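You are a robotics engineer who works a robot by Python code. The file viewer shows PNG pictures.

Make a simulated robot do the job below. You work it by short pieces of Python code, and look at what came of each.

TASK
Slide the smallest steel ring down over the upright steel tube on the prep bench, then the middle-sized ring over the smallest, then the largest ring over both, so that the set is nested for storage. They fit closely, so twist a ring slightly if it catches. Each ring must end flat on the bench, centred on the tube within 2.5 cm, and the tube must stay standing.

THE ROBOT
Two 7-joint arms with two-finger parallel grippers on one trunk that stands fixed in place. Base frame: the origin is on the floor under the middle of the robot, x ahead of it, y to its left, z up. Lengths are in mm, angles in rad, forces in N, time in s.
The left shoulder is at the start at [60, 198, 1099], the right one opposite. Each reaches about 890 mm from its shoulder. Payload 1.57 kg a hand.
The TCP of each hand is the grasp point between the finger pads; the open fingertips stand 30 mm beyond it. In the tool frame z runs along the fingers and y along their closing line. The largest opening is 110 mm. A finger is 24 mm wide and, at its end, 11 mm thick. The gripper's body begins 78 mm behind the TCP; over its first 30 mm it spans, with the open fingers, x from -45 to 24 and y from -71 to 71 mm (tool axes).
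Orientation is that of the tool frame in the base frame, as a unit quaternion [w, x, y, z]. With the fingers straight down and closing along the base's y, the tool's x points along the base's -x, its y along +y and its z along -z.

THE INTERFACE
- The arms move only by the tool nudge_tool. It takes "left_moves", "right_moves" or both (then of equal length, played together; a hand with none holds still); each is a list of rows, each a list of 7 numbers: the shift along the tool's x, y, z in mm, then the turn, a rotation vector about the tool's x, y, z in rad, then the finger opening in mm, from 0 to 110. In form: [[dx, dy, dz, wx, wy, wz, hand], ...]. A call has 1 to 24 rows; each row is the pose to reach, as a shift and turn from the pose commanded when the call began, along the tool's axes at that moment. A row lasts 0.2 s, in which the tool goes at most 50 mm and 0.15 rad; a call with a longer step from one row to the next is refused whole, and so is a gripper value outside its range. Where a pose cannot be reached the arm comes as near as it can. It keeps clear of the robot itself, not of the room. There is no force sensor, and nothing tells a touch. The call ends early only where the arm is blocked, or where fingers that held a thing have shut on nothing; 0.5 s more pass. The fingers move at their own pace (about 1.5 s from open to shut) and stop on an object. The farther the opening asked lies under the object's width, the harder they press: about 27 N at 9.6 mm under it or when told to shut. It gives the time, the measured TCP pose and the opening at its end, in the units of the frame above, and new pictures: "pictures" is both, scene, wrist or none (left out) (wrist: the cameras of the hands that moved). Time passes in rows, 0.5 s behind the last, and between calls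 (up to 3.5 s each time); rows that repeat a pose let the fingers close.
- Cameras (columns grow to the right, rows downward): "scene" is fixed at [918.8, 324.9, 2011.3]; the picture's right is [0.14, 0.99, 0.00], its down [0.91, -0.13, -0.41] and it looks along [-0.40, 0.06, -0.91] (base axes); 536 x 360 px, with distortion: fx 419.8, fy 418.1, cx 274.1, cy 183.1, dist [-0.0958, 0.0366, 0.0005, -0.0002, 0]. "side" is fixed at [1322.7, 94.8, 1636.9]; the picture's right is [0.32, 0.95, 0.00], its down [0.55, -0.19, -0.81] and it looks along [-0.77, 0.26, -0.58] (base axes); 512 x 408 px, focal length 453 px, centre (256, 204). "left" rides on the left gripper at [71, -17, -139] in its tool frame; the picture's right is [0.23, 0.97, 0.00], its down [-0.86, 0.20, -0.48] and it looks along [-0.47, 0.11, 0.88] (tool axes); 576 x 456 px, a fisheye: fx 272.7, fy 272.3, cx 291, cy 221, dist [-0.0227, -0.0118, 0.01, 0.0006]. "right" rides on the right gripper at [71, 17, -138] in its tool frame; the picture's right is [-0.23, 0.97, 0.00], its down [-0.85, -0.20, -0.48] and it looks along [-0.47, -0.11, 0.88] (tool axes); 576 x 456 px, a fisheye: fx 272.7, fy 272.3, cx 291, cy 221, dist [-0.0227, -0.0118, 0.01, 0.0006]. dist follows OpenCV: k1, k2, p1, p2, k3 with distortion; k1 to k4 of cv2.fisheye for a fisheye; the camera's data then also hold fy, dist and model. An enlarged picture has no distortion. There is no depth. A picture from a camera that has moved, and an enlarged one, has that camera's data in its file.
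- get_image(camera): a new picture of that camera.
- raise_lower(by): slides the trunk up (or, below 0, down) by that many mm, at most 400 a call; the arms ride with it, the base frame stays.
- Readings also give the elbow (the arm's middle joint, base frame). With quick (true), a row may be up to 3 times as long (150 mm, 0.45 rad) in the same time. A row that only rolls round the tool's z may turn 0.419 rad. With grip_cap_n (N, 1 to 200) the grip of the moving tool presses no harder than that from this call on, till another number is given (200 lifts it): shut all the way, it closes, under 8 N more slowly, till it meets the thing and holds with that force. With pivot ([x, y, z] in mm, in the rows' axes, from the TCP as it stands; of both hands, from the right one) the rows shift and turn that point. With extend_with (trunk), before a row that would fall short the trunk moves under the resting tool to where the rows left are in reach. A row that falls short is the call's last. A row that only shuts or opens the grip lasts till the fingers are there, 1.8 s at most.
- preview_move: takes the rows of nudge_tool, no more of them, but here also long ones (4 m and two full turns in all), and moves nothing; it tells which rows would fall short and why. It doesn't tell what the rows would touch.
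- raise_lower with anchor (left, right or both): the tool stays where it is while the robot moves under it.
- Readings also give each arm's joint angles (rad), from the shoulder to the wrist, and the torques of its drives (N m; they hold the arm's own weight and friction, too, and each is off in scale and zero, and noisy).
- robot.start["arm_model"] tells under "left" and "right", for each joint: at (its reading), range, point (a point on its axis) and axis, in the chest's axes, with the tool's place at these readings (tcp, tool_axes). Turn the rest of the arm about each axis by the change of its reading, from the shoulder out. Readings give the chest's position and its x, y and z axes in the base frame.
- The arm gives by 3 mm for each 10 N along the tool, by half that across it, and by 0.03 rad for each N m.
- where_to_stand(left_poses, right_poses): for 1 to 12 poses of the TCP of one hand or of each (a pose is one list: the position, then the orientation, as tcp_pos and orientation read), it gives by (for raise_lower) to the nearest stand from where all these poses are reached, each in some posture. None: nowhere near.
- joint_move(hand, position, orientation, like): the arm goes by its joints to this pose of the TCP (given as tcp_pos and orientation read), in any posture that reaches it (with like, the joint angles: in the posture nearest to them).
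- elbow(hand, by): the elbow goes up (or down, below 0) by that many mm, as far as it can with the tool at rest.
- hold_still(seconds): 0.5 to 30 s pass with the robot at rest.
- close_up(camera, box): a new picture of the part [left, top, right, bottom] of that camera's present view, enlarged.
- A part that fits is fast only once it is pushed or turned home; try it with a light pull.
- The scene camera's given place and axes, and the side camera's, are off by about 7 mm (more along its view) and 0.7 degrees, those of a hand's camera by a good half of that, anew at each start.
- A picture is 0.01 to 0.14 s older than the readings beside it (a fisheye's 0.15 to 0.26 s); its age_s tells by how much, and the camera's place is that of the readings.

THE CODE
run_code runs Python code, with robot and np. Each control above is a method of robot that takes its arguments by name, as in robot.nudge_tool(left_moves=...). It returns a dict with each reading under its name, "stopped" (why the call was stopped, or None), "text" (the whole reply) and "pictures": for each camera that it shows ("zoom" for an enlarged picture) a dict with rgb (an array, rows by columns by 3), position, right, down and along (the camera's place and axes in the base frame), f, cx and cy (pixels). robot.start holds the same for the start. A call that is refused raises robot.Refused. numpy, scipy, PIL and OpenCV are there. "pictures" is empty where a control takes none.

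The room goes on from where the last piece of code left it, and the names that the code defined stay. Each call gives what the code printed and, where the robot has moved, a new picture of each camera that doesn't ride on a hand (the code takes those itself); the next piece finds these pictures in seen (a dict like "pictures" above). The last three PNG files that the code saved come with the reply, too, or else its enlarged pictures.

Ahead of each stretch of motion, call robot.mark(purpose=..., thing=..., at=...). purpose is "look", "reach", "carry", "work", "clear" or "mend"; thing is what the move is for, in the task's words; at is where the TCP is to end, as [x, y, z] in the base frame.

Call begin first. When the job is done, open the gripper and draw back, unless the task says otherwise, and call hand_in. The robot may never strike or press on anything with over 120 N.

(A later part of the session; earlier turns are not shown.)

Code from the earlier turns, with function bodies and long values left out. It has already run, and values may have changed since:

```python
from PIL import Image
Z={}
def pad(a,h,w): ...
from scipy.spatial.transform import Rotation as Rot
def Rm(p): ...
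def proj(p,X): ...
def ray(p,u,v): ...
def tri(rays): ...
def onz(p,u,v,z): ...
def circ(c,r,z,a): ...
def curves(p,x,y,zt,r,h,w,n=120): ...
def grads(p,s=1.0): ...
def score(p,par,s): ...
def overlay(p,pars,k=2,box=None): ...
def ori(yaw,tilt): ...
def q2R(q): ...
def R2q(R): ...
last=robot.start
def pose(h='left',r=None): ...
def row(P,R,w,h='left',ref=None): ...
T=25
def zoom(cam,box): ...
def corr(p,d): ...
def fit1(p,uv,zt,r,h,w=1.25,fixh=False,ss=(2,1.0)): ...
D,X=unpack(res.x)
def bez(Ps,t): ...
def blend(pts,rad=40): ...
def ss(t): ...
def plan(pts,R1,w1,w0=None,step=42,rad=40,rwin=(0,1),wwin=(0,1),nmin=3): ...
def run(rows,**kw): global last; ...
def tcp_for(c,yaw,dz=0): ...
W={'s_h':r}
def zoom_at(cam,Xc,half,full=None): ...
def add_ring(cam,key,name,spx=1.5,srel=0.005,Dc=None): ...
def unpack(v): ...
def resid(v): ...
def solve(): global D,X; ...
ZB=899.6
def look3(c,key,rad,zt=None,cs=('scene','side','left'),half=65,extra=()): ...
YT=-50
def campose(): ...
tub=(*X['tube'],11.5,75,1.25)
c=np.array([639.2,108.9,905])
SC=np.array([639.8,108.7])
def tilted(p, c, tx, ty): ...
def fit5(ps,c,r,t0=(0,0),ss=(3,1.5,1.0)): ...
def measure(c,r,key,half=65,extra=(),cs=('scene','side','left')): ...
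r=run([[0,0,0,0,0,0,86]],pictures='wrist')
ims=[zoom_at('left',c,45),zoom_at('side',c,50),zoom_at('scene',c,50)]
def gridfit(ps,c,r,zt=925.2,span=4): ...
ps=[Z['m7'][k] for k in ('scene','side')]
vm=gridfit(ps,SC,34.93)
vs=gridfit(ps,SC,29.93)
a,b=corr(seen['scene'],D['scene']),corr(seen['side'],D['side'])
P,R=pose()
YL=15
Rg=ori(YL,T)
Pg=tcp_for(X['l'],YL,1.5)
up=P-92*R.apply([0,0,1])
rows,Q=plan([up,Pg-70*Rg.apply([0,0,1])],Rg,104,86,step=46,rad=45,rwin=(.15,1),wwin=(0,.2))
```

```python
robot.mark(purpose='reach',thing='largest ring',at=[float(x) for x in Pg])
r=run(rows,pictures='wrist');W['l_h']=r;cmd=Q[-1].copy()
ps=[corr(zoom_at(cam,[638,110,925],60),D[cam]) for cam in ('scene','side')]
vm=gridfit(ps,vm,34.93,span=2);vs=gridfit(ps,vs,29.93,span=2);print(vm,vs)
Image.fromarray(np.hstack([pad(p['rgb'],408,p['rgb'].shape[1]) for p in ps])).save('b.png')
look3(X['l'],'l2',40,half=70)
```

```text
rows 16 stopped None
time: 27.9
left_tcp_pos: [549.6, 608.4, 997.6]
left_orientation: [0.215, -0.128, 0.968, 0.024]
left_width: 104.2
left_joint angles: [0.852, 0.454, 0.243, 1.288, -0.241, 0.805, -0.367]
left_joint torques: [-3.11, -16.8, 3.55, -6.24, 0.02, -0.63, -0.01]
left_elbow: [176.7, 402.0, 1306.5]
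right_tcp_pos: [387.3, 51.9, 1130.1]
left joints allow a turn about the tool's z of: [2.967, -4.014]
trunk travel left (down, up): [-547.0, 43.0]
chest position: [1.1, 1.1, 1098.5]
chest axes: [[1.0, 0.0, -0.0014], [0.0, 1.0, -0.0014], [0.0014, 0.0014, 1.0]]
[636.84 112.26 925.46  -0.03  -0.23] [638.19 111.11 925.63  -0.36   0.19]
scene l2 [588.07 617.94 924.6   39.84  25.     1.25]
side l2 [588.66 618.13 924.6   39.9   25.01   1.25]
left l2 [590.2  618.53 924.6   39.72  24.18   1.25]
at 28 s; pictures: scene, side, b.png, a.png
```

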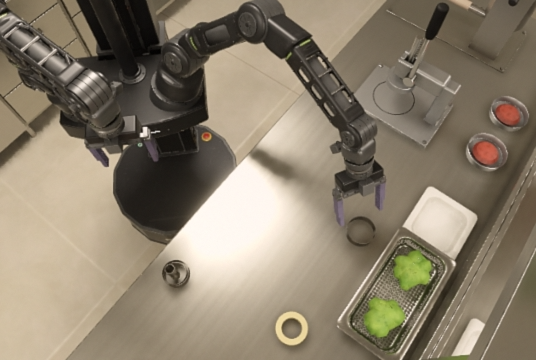

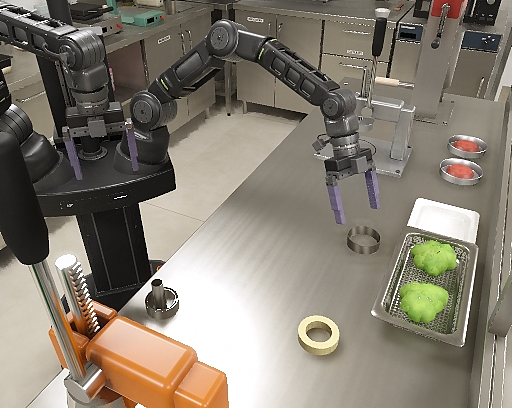

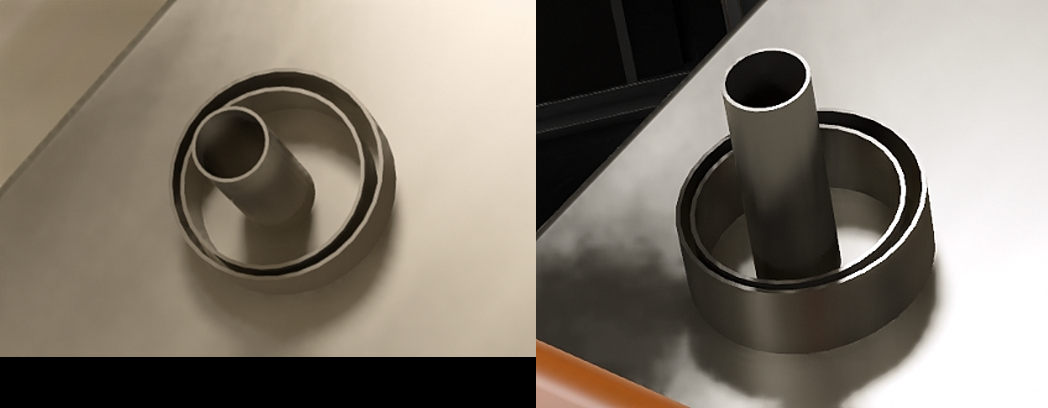

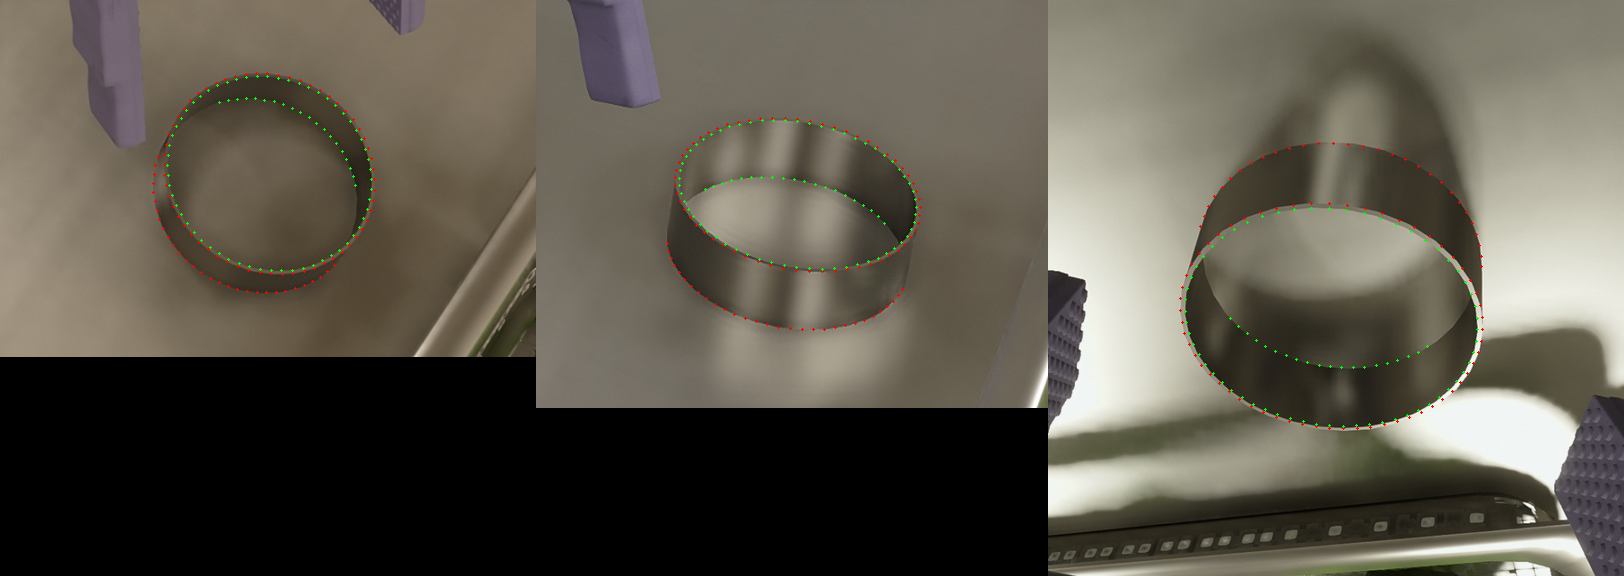

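```python
P,R=pose()
Pg=tcp_for([589.2,618.2],YL,2.5)
rows,Q=plan([P+(Pg-(0.3*cmd+0.7*P))],Rg,104,step=24)
r=run(rows,pictures='none');W['l_g']=r
p=zoom_at('side',X['l'],65);pc=corr(p,D['side']);f=fit1(pc,proj(pc,X['l'])[0],ZB+25,40,25,ss=(1.5,1.0));print(np.array(f))
assert np.linalg.norm(np.array(f[:2])-X['l'][:2])<2 and abs(f[3]-40)<.5
r=run([[0,0,0,0,0,0,72.5]],pictures='wrist');W['l_c']=r
look3(X['l'],'l3',40,half=70)
```

```text
rows 4 stopped None
time: 29.1
left_tcp_pos: [579.8, 612.7, 938.6]
left_orientation: [0.214, -0.128, 0.968, 0.028]
left_width: 104.2
left_joint angles: [0.813, 0.62, 0.209, 1.192, -0.279, 0.731, -0.347]
left_joint torques: [-3.1, -17.77, 3.28, -6.25, 0.03, -0.61, 0.0]
left_elbow: [208.5, 416.4, 1266.6]
right_tcp_pos: [387.3, 51.9, 1130.2]
left joints allow a turn about the tool's z of: [2.967, -3.84]
trunk travel left (down, up): [-547.0, 43.0]
chest position: [1.3, 1.2, 1098.5]
chest axes: [[1.0, 0.0, -0.0015], [0.0, 1.0, -0.0015], [0.0015, 0.0015, 1.0]]
[588.62 617.97 924.6   39.89  25.03   1.25]
rows 1 stopped None
time: 30.6
left_tcp_pos: [579.5, 613.6, 937.9]
left_orientation: [0.215, -0.126, 0.968, 0.032]
left_width: 79.4
left_joint angles: [0.808, 0.62, 0.204, 1.192, -0.284, 0.73, -0.342]
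left_joint torques: [-2.81, -17.34, 3.14, -6.12, 0.02, -0.48, -0.05]
left_elbow: [213.5, 414.0, 1266.8]
right_tcp_pos: [387.4, 52.0, 1130.1]
left joints allow a turn about the tool's z of: [2.967, -3.84]
trunk travel left (down, up): [-547.0, 43.0]
chest position: [1.3, 1.1, 1098.5]
chest axes: [[1.0, 0.0, -0.0015], [0.0, 1.0, -0.0015], [0.0015, 0.0015, 1.0]]
scene l3 [589.36 615.93 924.6   39.84  25.     1.25]
side l3 [589.83 616.09 924.6   39.92  25.1    1.25]
left l3 [590.81 616.14 924.6   39.83  24.42   1.25]
at 31 s; pictures: scene, side, a.png
```

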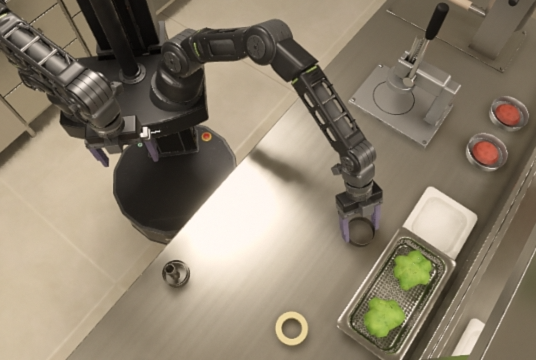

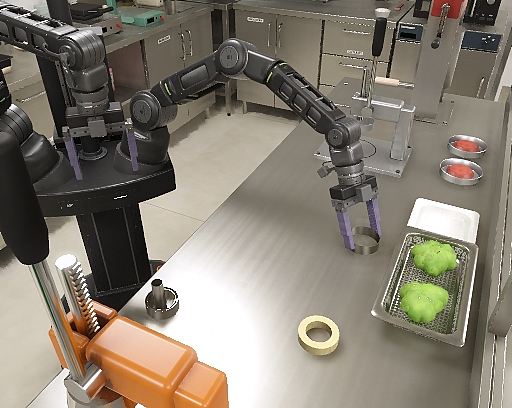

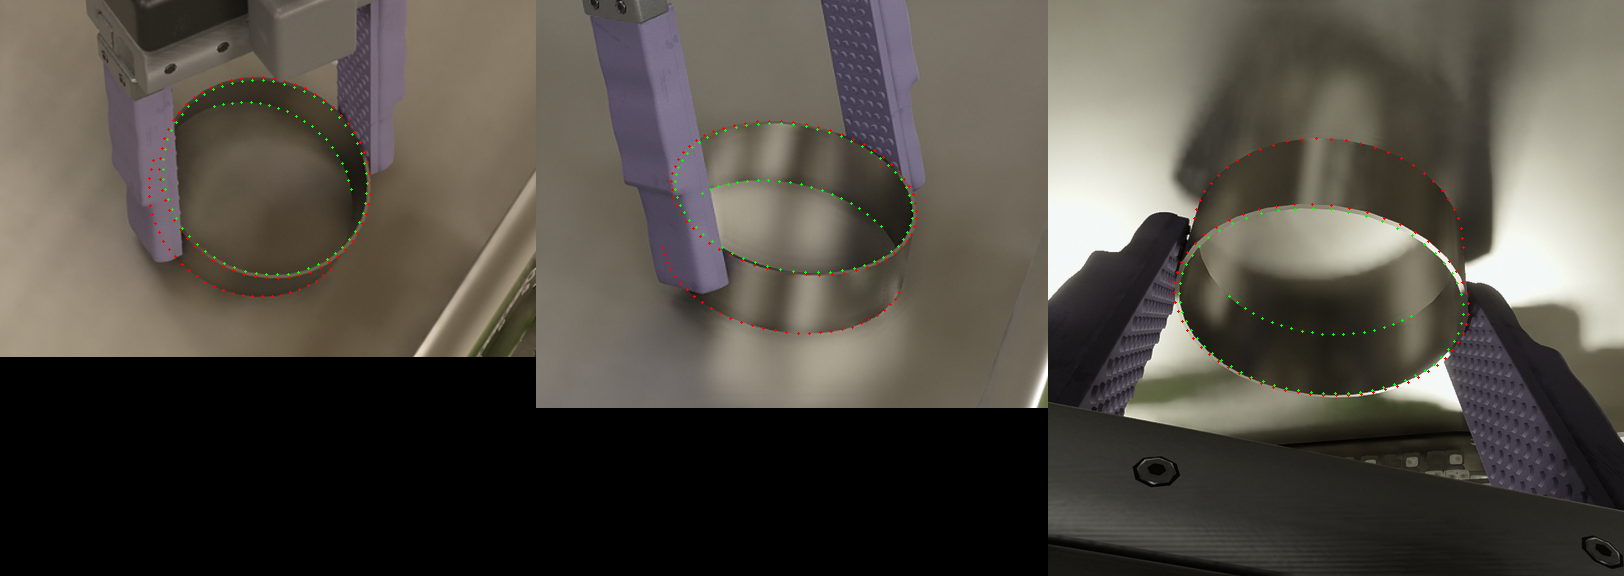

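```python
P,R=pose();Pt=np.array([631.3,120.8,938.0]);Ph=Pt+[0,0,97]
mid=P+(Ph-P)*0.45;mid[2]=Ph[2]+3
Rl=Rot.from_euler('z',YT-YL,degrees=True)*R
rows,Q=plan([P+[0,0,55],mid,Ph],Rl,68,step=44,rad=[35,100],rwin=(.06,.92))
print(Q,robot.preview_move(left_moves=rows)['text'])
robot.mark(purpose='carry',thing='largest ring',at=[float(x) for x in Pt])
r=run(rows,pictures='wrist',grip_cap_n=10);W['l_t']=r
mring=(*vm[:3],34.93,25,1.25)
o=measure([637,112,pose()[0][2]-13.3],39.9,'l4',half=80,extra=[mring,tub])
```

```text
[[ 579.5   613.6   942.91]
 [ 579.5   613.6   957.96]
 [ 580.11  607.78  982.02]
 [ 583.14  578.99  999.94]
 [ 587.5   537.45 1008.39]
 [ 591.87  495.9  1016.84]
 [ 596.25  454.23 1024.62]
 [ 600.66  412.26 1030.54]
 [ 605.1   370.06 1034.54]
 [ 609.55  327.73 1036.62]
 [ 614.    285.35 1036.82]
 [ 618.46  242.97 1036.35]
 [ 622.91  200.58 1035.88]
 [ 626.58  165.68 1035.5 ]
 [ 629.2   140.75 1035.22]
 [ 630.78  125.79 1035.06]
 [ 631.3   120.8  1035.  ]] every row is in reach
rows 17 stopped None
time: 34.3
left_tcp_pos: [635.2, 122.1, 1039.2]
left_orientation: [0.201, 0.411, 0.884, -0.09]
left_width: 79.5
left_joint angles: [0.288, 0.581, 0.562, 1.452, -0.436, 0.93, -0.548]
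left_joint torques: [-4.21, -14.95, 5.96, -5.34, 0.17, -0.67, -0.07]
left_elbow: [254.6, 314.4, 1309.4]
right_tcp_pos: [387.4, 51.6, 1130.1]
left joints allow a turn about the tool's z of: [2.793, -4.363]
trunk travel left (down, up): [-547.0, 43.0]
chest position: [2.8, 0.7, 1098.7]
chest axes: [[1.0, 0.0, -0.0018], [0.0, 1.0, -0.0007], [0.0018, 0.0007, 1.0]]
fixed top [ 641.16  115.17 1025.97   -0.28   -0.18] bottom [ 641.24  115.05 1000.97]
side top [ 641.17  115.12 1025.99   -0.26   -0.18] bottom [ 641.25  115.01 1000.99]
left top [ 641.7   114.62 1024.15   -0.63   -0.69] bottom [642.   114.34 999.15]
at 34 s; pictures: scene, side, a.png
```

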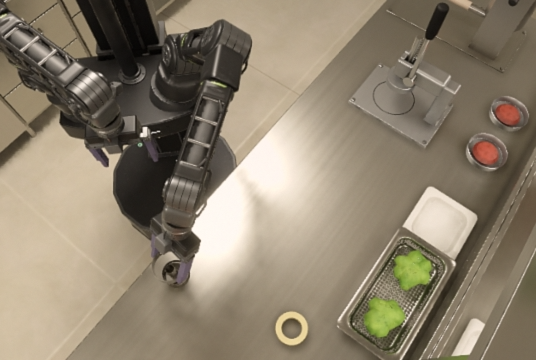

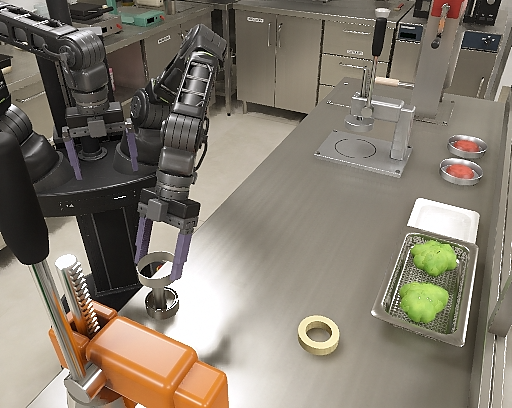

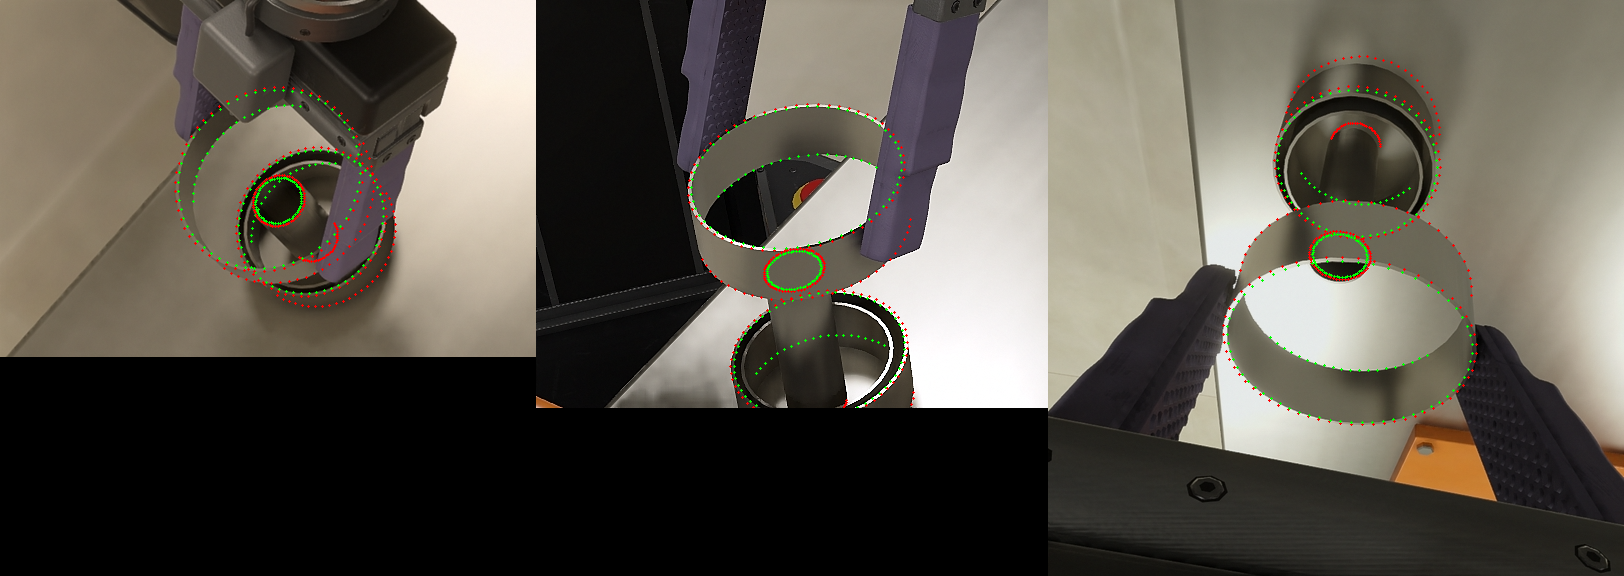

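```python
P,R=pose();v=o['fixed'];off=np.r_[vm[:2]-v[:2]+[-0.5,0],0];print(off)
rows,Q=plan([P+off+[0,0,-30],P+off+[0,0,957.5-v[2]]],R,68,step=18,rad=14)
r=run(rows,pictures='wrist');W['l_d1']=r
o=measure([*vm[:2],957.5],39.9,'l5',half=70,extra=[mring])
```

```text
[-4.82 -2.91  0.  ]
rows 6 stopped None
time: 35.8
left_tcp_pos: [629.0, 120.3, 967.7]
left_orientation: [0.201, 0.411, 0.885, -0.09]
left_width: 79.5
left_joint angles: [0.307, 0.639, 0.51, 1.567, -0.476, 0.757, -0.541]
left_joint torques: [-4.01, -14.58, 6.3, -5.38, 0.09, -0.56, -0.04]
left_elbow: [262.2, 321.3, 1296.0]
right_tcp_pos: [387.3, 51.6, 1130.2]
left joints allow a turn about the tool's z of: [2.793, -4.363]
trunk travel left (down, up): [-547.0, 43.0]
chest position: [2.7, 0.7, 1098.7]
chest axes: [[1.0, 0.0, -0.0018], [0.0, 1.0, -0.0006], [0.0018, 0.0006, 1.0]]
fixed top [635.61 111.83 956.15  -0.5   -0.19] bottom [635.69 111.61 931.16]
side top [632.18 111.77 952.64  -0.43  -0.03] bottom [632.2  111.58 927.64]
left top [636.44 112.78 951.64  -0.71  -0.54] bottom [636.68 112.46 926.64]
at 36 s; pictures: scene, side, a.png
```

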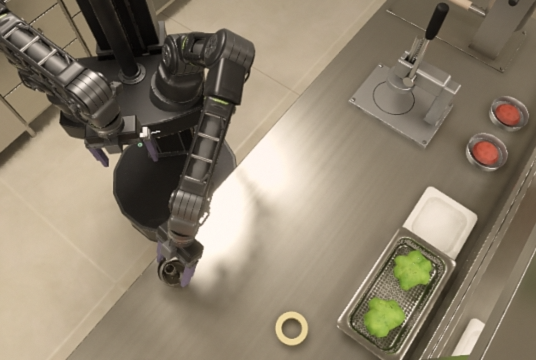

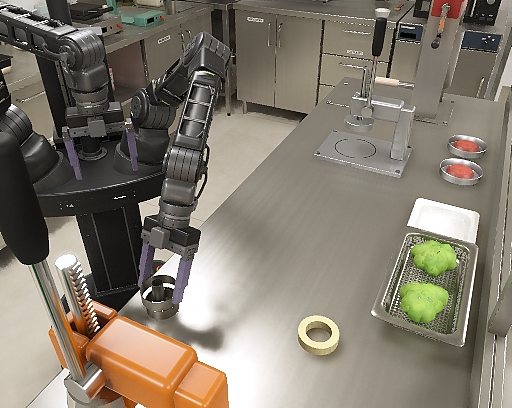

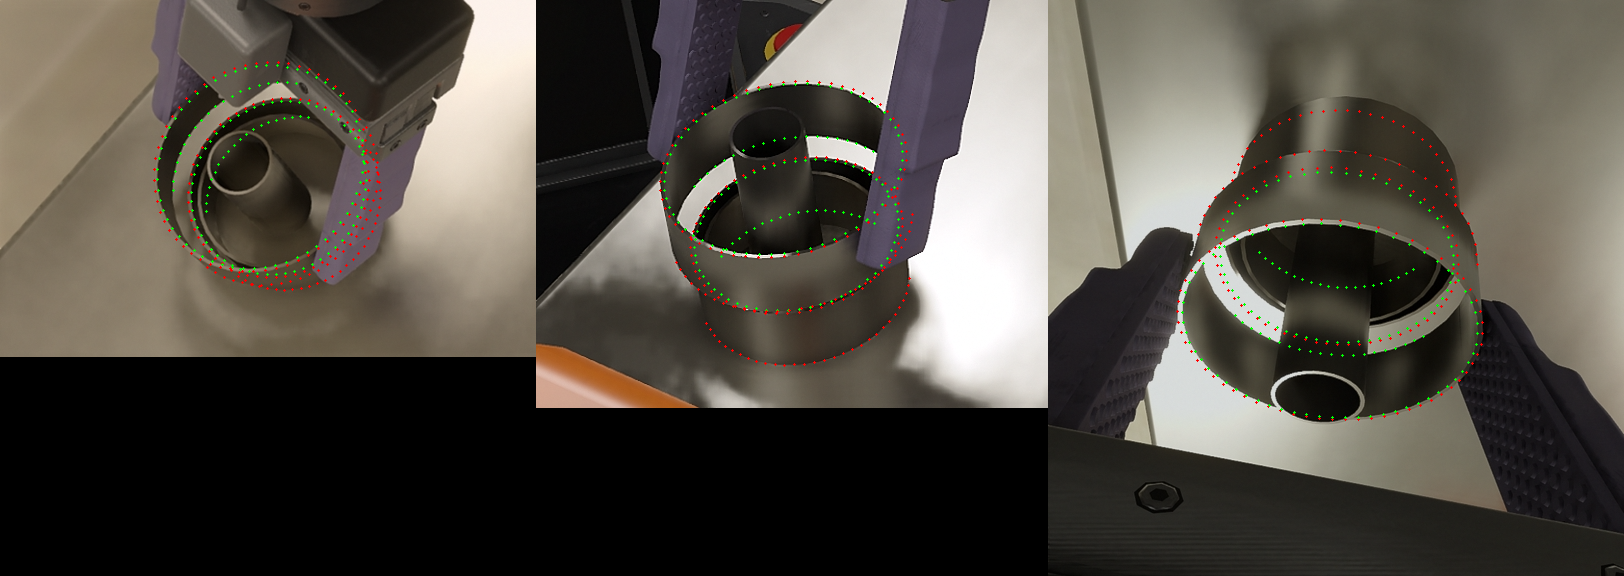

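```python
o=measure(o['fixed'][:3],39.9,'l5b',half=70,extra=[mring]);v=o['fixed']
P,R=pose();off=np.r_[vm[:2]-v[:2],0];dz=vm[2]-v[2]-0.3;print(off,dz)
assert np.linalg.norm(off)<3 and -34<dz<-28
rows,Q=plan([P+off+[0,0,-5],P+off+[0,0,dz]],R,68,step=8,rad=3)
r=run(rows,pictures='wrist');W['l_d2']=r
c=np.array([637,112,908.])
ps=[corr(zoom_at(cam,c,58),D[cam]) for cam in ('scene','side','left')]
vl=gridfit(ps[:2],vm,39.9,span=4);print(vl,gridfit(ps[:2],vm,34.93,span=2))
Image.fromarray(np.hstack([pad(p['rgb'],576,p['rgb'].shape[1]) for p in ps])).save('a.png')
```

```text
fixed top [635.65 111.76 956.18  -0.36  -0.16] bottom [635.72 111.6  931.18]
side top [634.68 111.79 955.2   -0.31  -0.13] bottom [634.74 111.66 930.2 ]
left top [636.47 112.73 951.57  -0.68  -0.6 ] bottom [636.73 112.44 926.57]
[1.2 0.5 0. ] -31.010688936159045
rows 6 stopped None
time: 37.6
left_tcp_pos: [630.4, 120.3, 944.1]
left_orientation: [0.202, 0.41, 0.885, -0.089]
left_width: 79.6
left_joint angles: [0.309, 0.677, 0.487, 1.578, -0.496, 0.703, -0.541]
left_joint torques: [-2.77, -10.9, 2.36, -2.91, -0.45, 0.25, -0.05]
left_elbow: [271.4, 322.1, 1287.7]
right_tcp_pos: [387.7, 50.5, 1131.6]
left joints allow a turn about the tool's z of: [2.793, -4.363]
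trunk travel left (down, up): [-547.0, 43.0]
chest position: [1.7, 0.5, 1097.9]
chest axes: [[1.0, -0.0001, -0.0011], [0.0001, 1.0, -0.0005], [0.0011, 0.0005, 1.0]]
[637.56 112.21 925.48  -0.02   0.13] [636.55 112.04 925.18   0.78  -0.47]
at 38 s; pictures: scene, side, a.png
```

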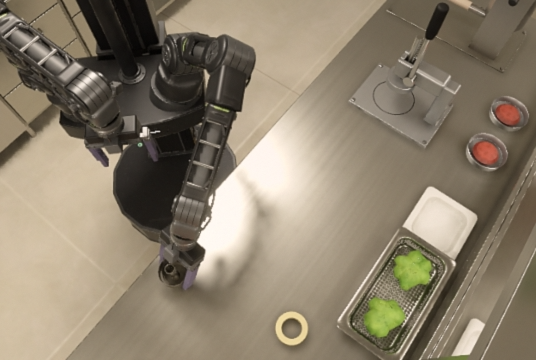

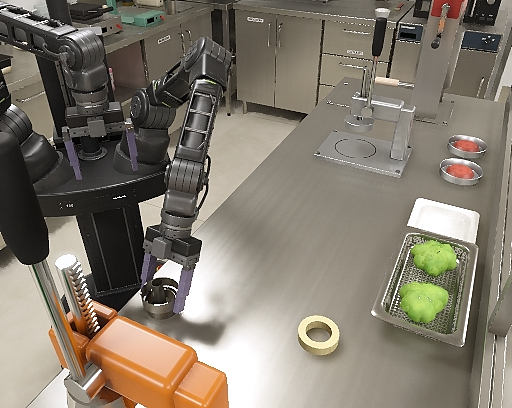

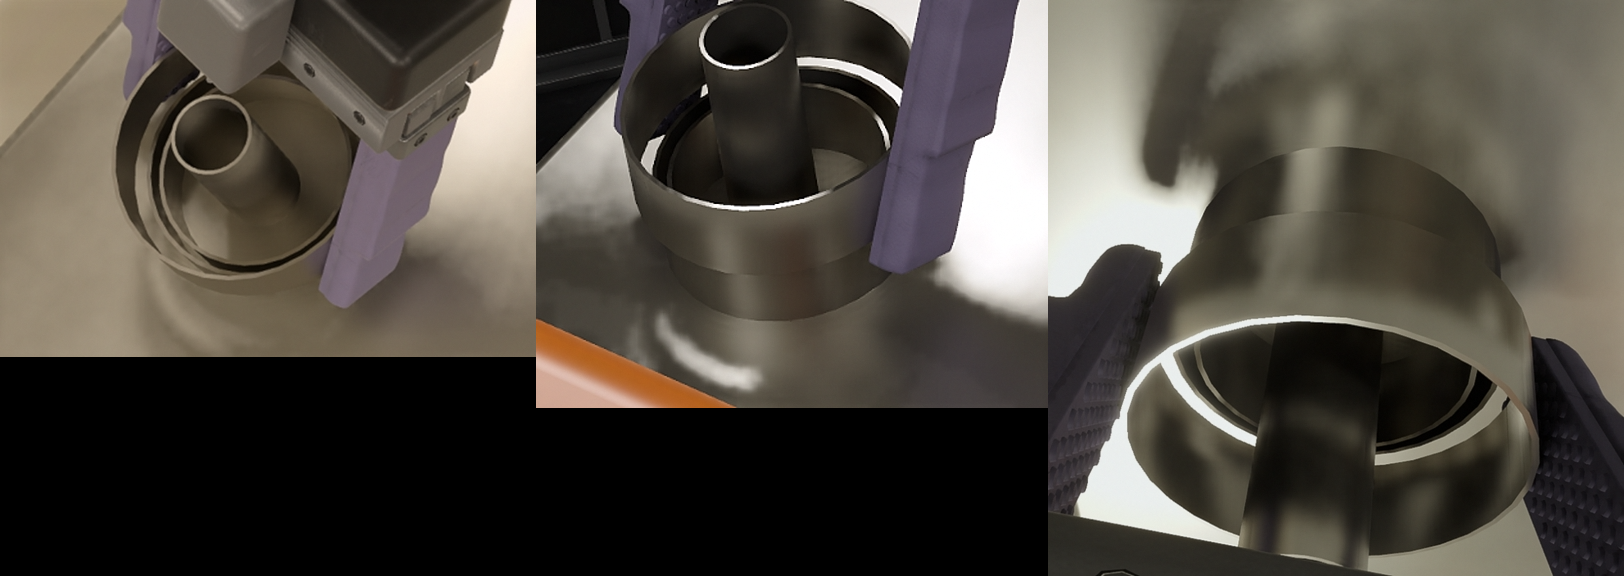

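```python
o=measure([637,112,950],39.9,'l6',half=62,extra=[])
ps=[Z['l6'][k] for k in ('scene','side')]
print('l',gridfit(ps,[637,112],39.9,zt=950,span=3))
print('m',gridfit(ps,vm,34.93,span=2),'s',gridfit(ps,vs,29.93,span=2))
pl=Z['l6']['left']
print('left m',gridfit([pl],vm,34.93,span=4))
ps=[corr(zoom_at(cam,np.array([637,112,928.]),50),D[cam]) for cam in ('scene','side')]
Image.fromarray(np.hstack([pad(overlay(p,[mring],2,[50,0,470,400]),800,840) for p in ps])).save('b.png')
```

```text
fixed top [637.28 112.31 950.2   -0.11   0.07] bottom [637.25 112.25 925.2 ]
side top [635.72 112.34 948.59  -0.04   0.21] bottom [635.62 112.32 923.59]
left top [638.83 113.03 947.72  -0.24  -0.43] bottom [639.02 112.93 922.72]
l [637.28 112.3  950.19  -0.12   0.07]
m [636.4  112.04 924.99   0.73  -0.41] s [638.04 111.01 925.59   0.07  -0.25]
left m [638.41 112.76 922.69  -0.29  -0.13]
at 38 s; pictures: a.png, b.png
```

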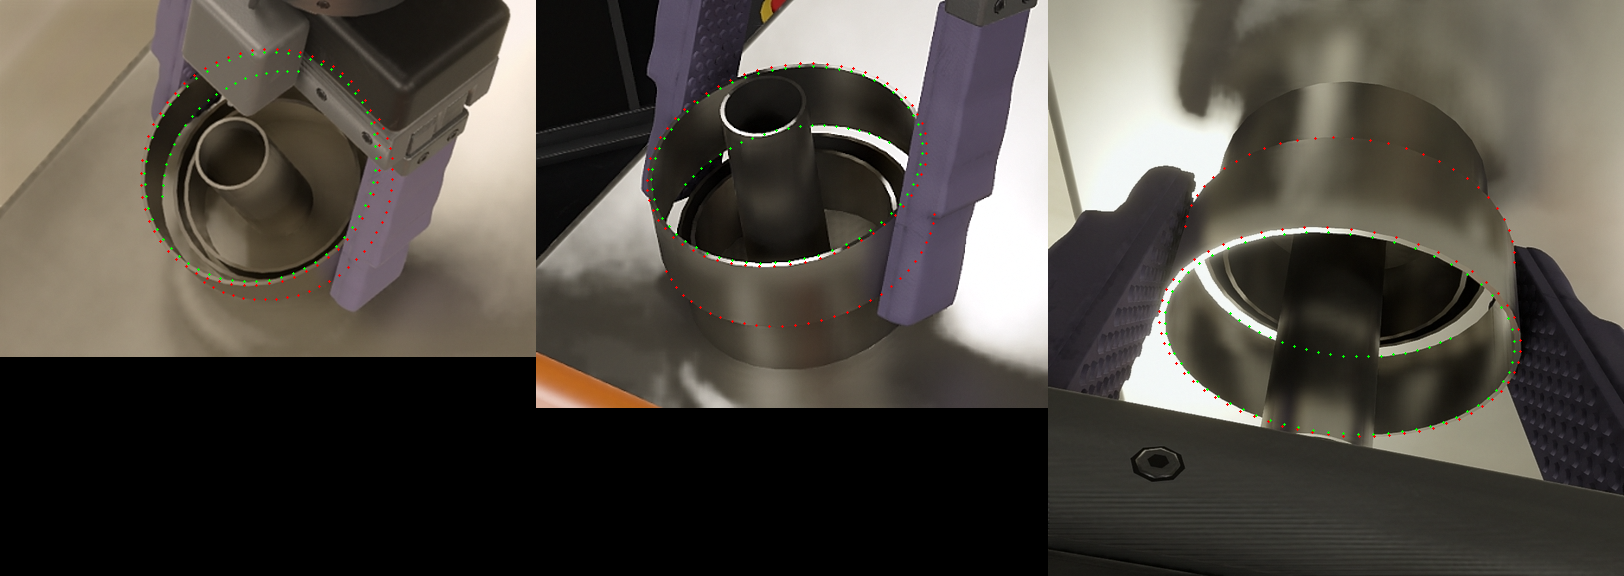

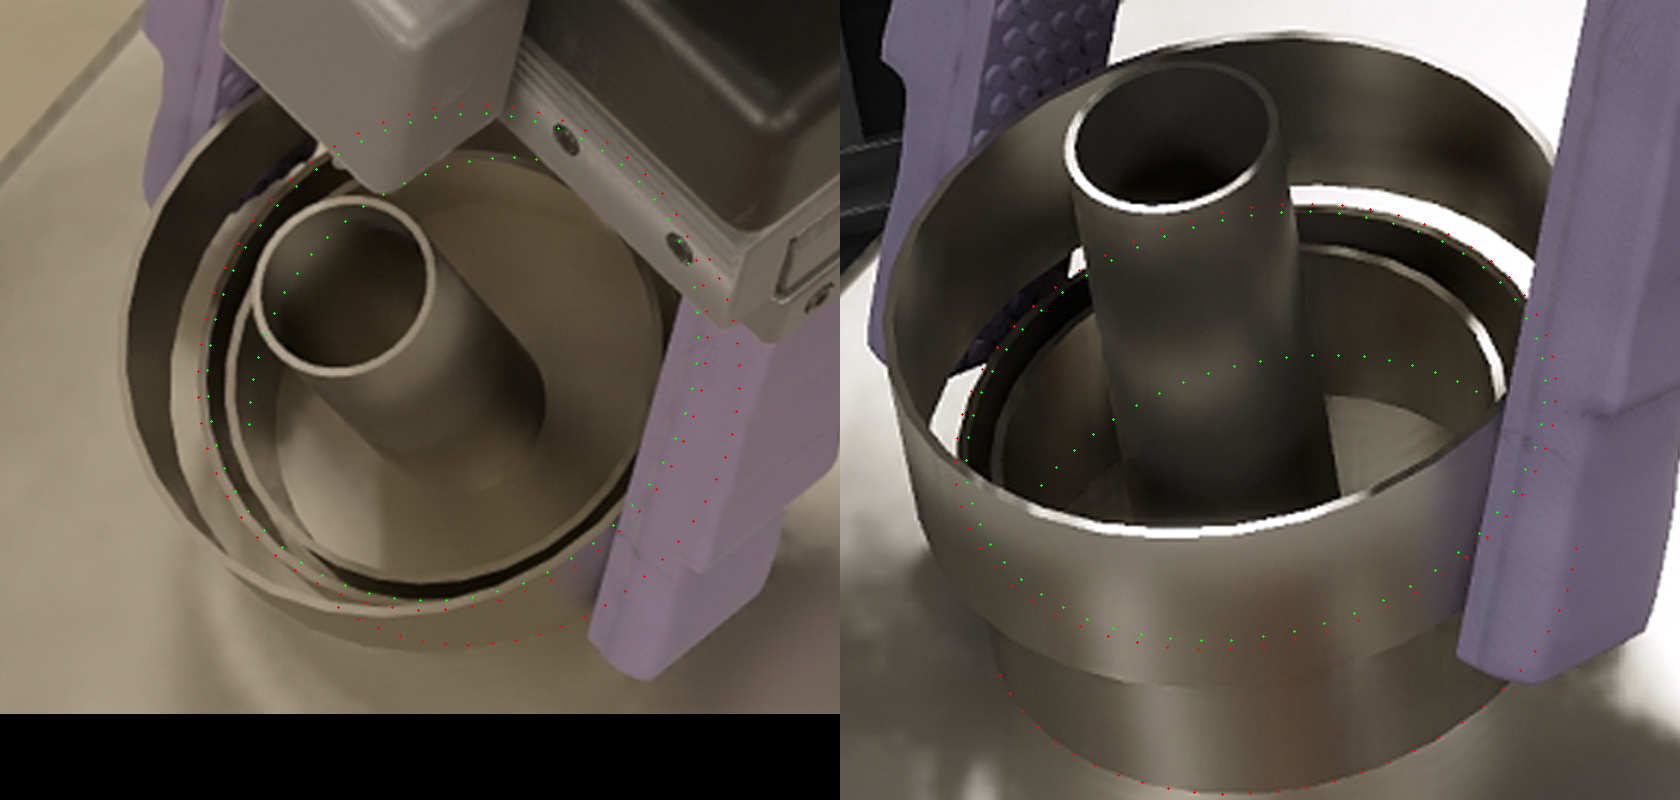

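```python
P,R=pose()
rows=[row(P+[0,0,dz],R,w) for dz,w in ((4,68),(7,68),(7,88),(13,88),(22,88),(26,88))]
robot.mark(purpose='mend',thing='largest ring',at=[float(P[0]),float(P[1]),962.7])
r=run(rows,pictures='wrist');W['l_r']=r
o=measure([637.3,112.3,950.2],39.9,'l7',half=62)
```

```text
rows 6 stopped None
time: 39.5
left_tcp_pos: [632.1, 120.0, 965.9]
left_orientation: [0.201, 0.411, 0.885, -0.088]
left_width: 88.3
left_joint angles: [0.3, 0.648, 0.497, 1.559, -0.478, 0.756, -0.541]
left_joint torques: [-3.82, -14.07, 6.29, -5.54, 0.17, -0.43, -0.08]
left_elbow: [266.7, 318.6, 1297.2]
right_tcp_pos: [387.9, 50.6, 1131.7]
left joints allow a turn about the tool's z of: [2.793, -4.363]
trunk travel left (down, up): [-547.0, 43.0]
chest position: [2.0, 0.6, 1098.3]
chest axes: [[1.0, 0.0, -0.0017], [0.0, 1.0, -0.0006], [0.0017, 0.0006, 1.0]]
fixed top [636.86 113.58 950.26  -0.15   0.02] bottom [636.85 113.52 925.26]
side top [635.07 113.63 948.42   0.05   0.14] bottom [635.01 113.65 923.42]
left top [639.47 113.29 949.86  -0.35  -0.49] bottom [639.68 113.13 924.86]
at 40 s; pictures: scene, side, a.png
```

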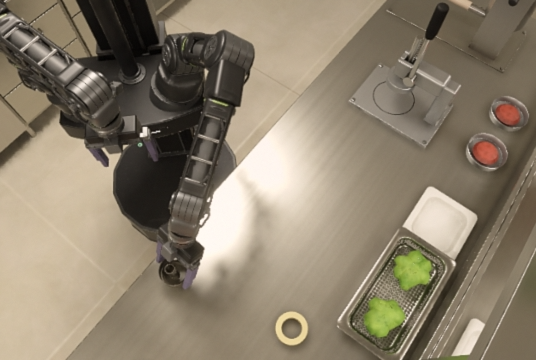

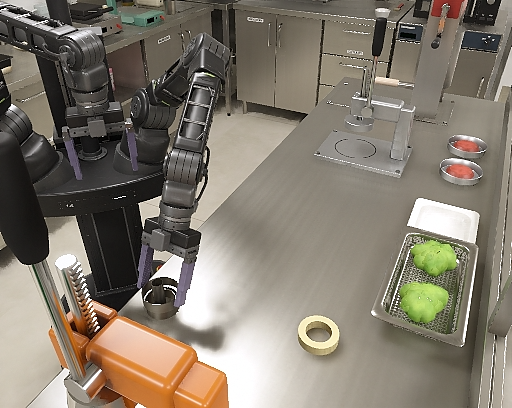

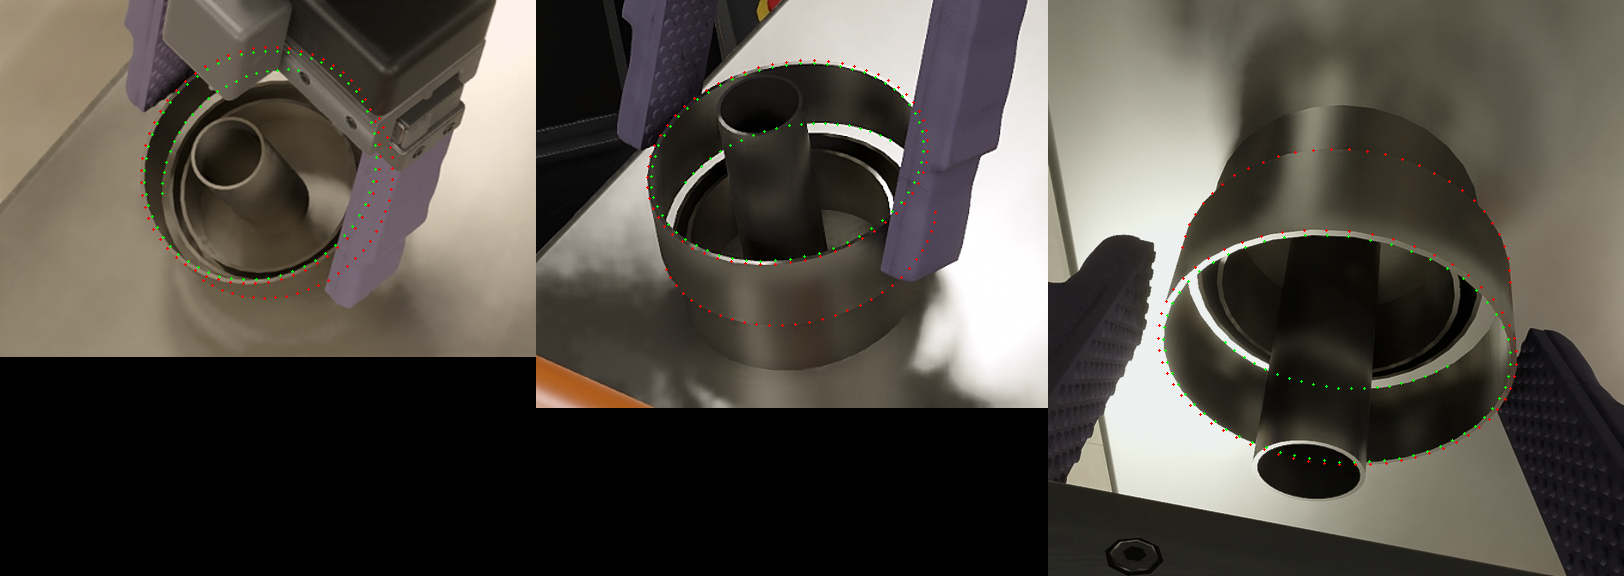

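```python
r=run([[0,0,0,0,0,0,66]],pictures='none');W['l_c2']=r
o=measure(o['fixed'][:3],39.9,'l8',half=62,cs=('scene','side'));v=o['fixed']
assert last['left_width']>77.5 and np.hypot(*v[3:])<2
P,R=pose();ax=np.r_[v[:2],P[2]];off=np.r_[vm[:2]-v[:2],0]
rows=[]
for f_,dz in ((0,2),(.12,3),(.35,3),(.6,3),(.85,3),(1,3)):
    Rz=Rot.from_euler('z',28*f_,degrees=True);Pn=ax+Rz.apply(P-ax)+off*f_+[0,0,dz];rows.append(row(Pn,Rz*R,66))
print(robot.preview_move(left_moves=rows)['text'])
robot.mark(purpose='work',thing='largest ring',at=[float(Pn[0]),float(Pn[1]),float(P[2]-25)])
r=run(rows,pictures='wrist');W['l_tw']=r
o=measure([*vm[:2],953.2],39.9,'l9',half=62,extra=[mring])
```

```text
rows 1 stopped None
time: 41.0
left_tcp_pos: [631.7, 120.1, 966.2]
left_orientation: [0.202, 0.411, 0.884, -0.09]
left_width: 79.1
left_joint angles: [0.304, 0.644, 0.501, 1.564, -0.473, 0.75, -0.545]
left_joint torques: [-4.03, -14.17, 6.09, -5.67, 0.08, -0.36, 0.0]
left_elbow: [264.7, 319.1, 1297.0]
right_tcp_pos: [387.9, 50.7, 1131.6]
left joints allow a turn about the tool's z of: [2.793, -4.363]
trunk travel left (down, up): [-547.0, 43.0]
chest position: [2.1, 0.6, 1098.3]
chest axes: [[1.0, 0.0, -0.0018], [0.0, 1.0, -0.0006], [0.0018, 0.0006, 1.0]]
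fixed top [636.55 113.72 950.17  -0.3    0.15] bottom [636.49 113.59 925.17]
side top [635.64 113.78 949.21  -0.18   0.22] bottom [635.55 113.7  924.22]
every row is in reach
rows 6 stopped None
time: 42.8
left_tcp_pos: [628.5, 115.5, 968.0]
left_orientation: [0.218, 0.184, 0.958, -0.037]
left_width: 79.1
left_joint angles: [0.01, 0.546, 0.213, 1.698, -0.625, 0.599, 0.162]
left_joint torques: [-4.26, -13.45, 4.21, -6.37, -0.18, -0.57, -0.08]
left_elbow: [249.7, 275.3, 1331.3]
right_tcp_pos: [387.9, 50.7, 1131.6]
left joints allow a turn about the tool's z of: [3.491, -3.665]
trunk travel left (down, up): [-547.0, 43.0]
chest position: [2.0, 0.6, 1098.3]
chest axes: [[1.0, 0.0, -0.0017], [0.0, 1.0, -0.0007], [0.0017, 0.0007, 1.0]]
fixed top [636.85 113.25 952.99  -0.09  -0.12] bottom [636.91 113.21 927.99]
side top [637.02 113.27 953.14   0.05  -0.14] bottom [637.09 113.29 928.14]
left top [639.22 113.46 950.27  -0.08  -0.66] bottom [639.51 113.43 925.27]
at 43 s; pictures: scene, side, a.png
```

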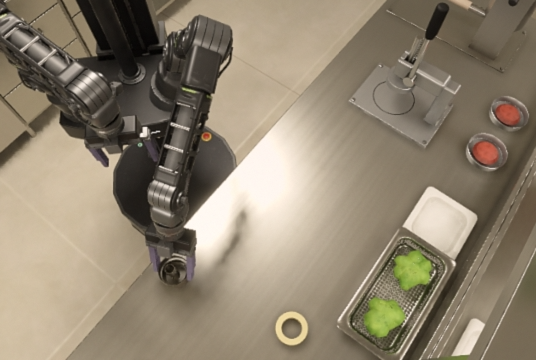

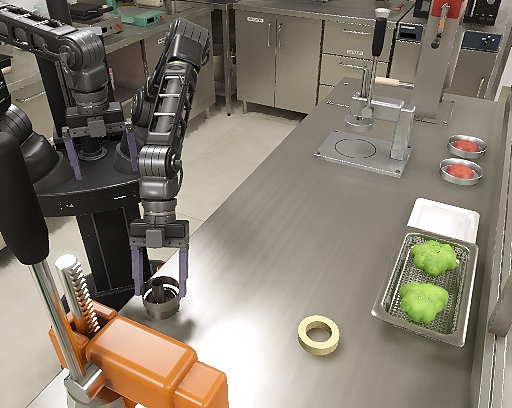

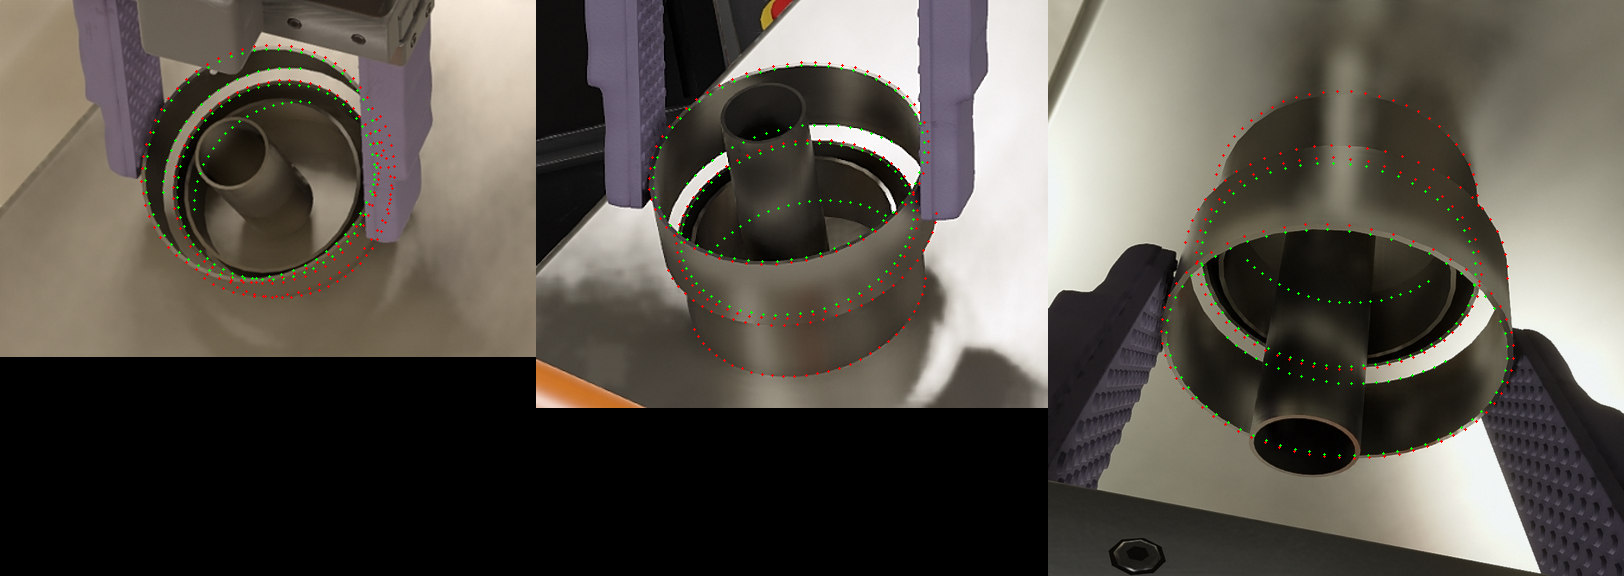

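```python
v=o['fixed'];P,R=pose();off=np.r_[vm[:2]-v[:2],0]
r=run([row(P+off+[0,0,dz],R,66) for dz in (-2,-5,-8.5)],pictures='none');W['l_e']=r
o=measure([*vm[:2],946],39.9,'l10',half=62);v=o['fixed']
if v[2]<946.8 and np.hypot(*v[3:])<2 and last['left_width']>77:
    P,R=pose();dz=vm[2]-v[2]-0.3
    rows,Q=plan([P+[0,0,dz]],R,66,step=8)
    r=run(rows,pictures='wrist');W['l_d3']=r
    ps=[corr(zoom_at(cam,c,58),D[cam]) for cam in ('scene','side','left')]
    vl=gridfit(ps[:2],vm,39.9,span=4);print(vl,gridfit(ps[:2],vm,34.93,span=2))
    Image.fromarray(np.hstack([pad(p['rgb'],576,p['rgb'].shape[1]) for p in ps])).save('b.png')
```

```text
rows 3 stopped None
time: 43.8
left_tcp_pos: [628.6, 115.7, 956.6]
left_orientation: [0.217, 0.185, 0.958, -0.038]
left_width: 79.1
left_joint angles: [0.007, 0.559, 0.201, 1.705, -0.635, 0.579, 0.173]
left_joint torques: [-4.05, -13.76, 4.17, -5.67, -0.23, -0.75, 0.0]
left_elbow: [251.6, 275.5, 1327.9]
right_tcp_pos: [388.0, 50.5, 1131.6]
left joints allow a turn about the tool's z of: [3.491, -3.665]
trunk travel left (down, up): [-547.0, 43.0]
chest position: [2.0, 0.5, 1098.3]
chest axes: [[1.0, 0.0, -0.0018], [0.0, 1.0, -0.0005], [0.0018, 0.0005, 1.0]]
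fixed top [636.55 112.1  944.5    0.06   0.03] bottom [636.54 112.12 919.5 ]
side top [636.05 112.19 943.95   0.07  -0.02] bottom [636.06 112.22 918.95]
left top [638.41 113.44 941.49   0.02  -0.57] bottom [638.66 113.45 916.49]
rows 4 stopped None
time: 44.8
left_tcp_pos: [628.8, 115.2, 939.5]
left_orientation: [0.218, 0.186, 0.957, -0.038]
left_width: 79.1
left_joint angles: [0.003, 0.59, 0.178, 1.716, -0.656, 0.534, 0.19]
left_joint torques: [-3.69, -13.92, 4.08, -5.09, -0.1, -0.52, -0.04]
left_elbow: [262.1, 274.2, 1325.3]
right_tcp_pos: [387.9, 50.5, 1131.7]
left joints allow a turn about the tool's z of: [3.491, -3.665]
trunk travel left (down, up): [-547.0, 43.0]
chest position: [2.0, 0.4, 1098.3]
chest axes: [[1.0, 0.0, -0.0017], [0.0, 1.0, -0.0005], [0.0017, 0.0005, 1.0]]
[637.4  111.58 925.46   0.06  -0.36] [636.77 112.19 925.47  -0.13  -0.05]
at 45 s; pictures: scene, side, a.png, b.png
```

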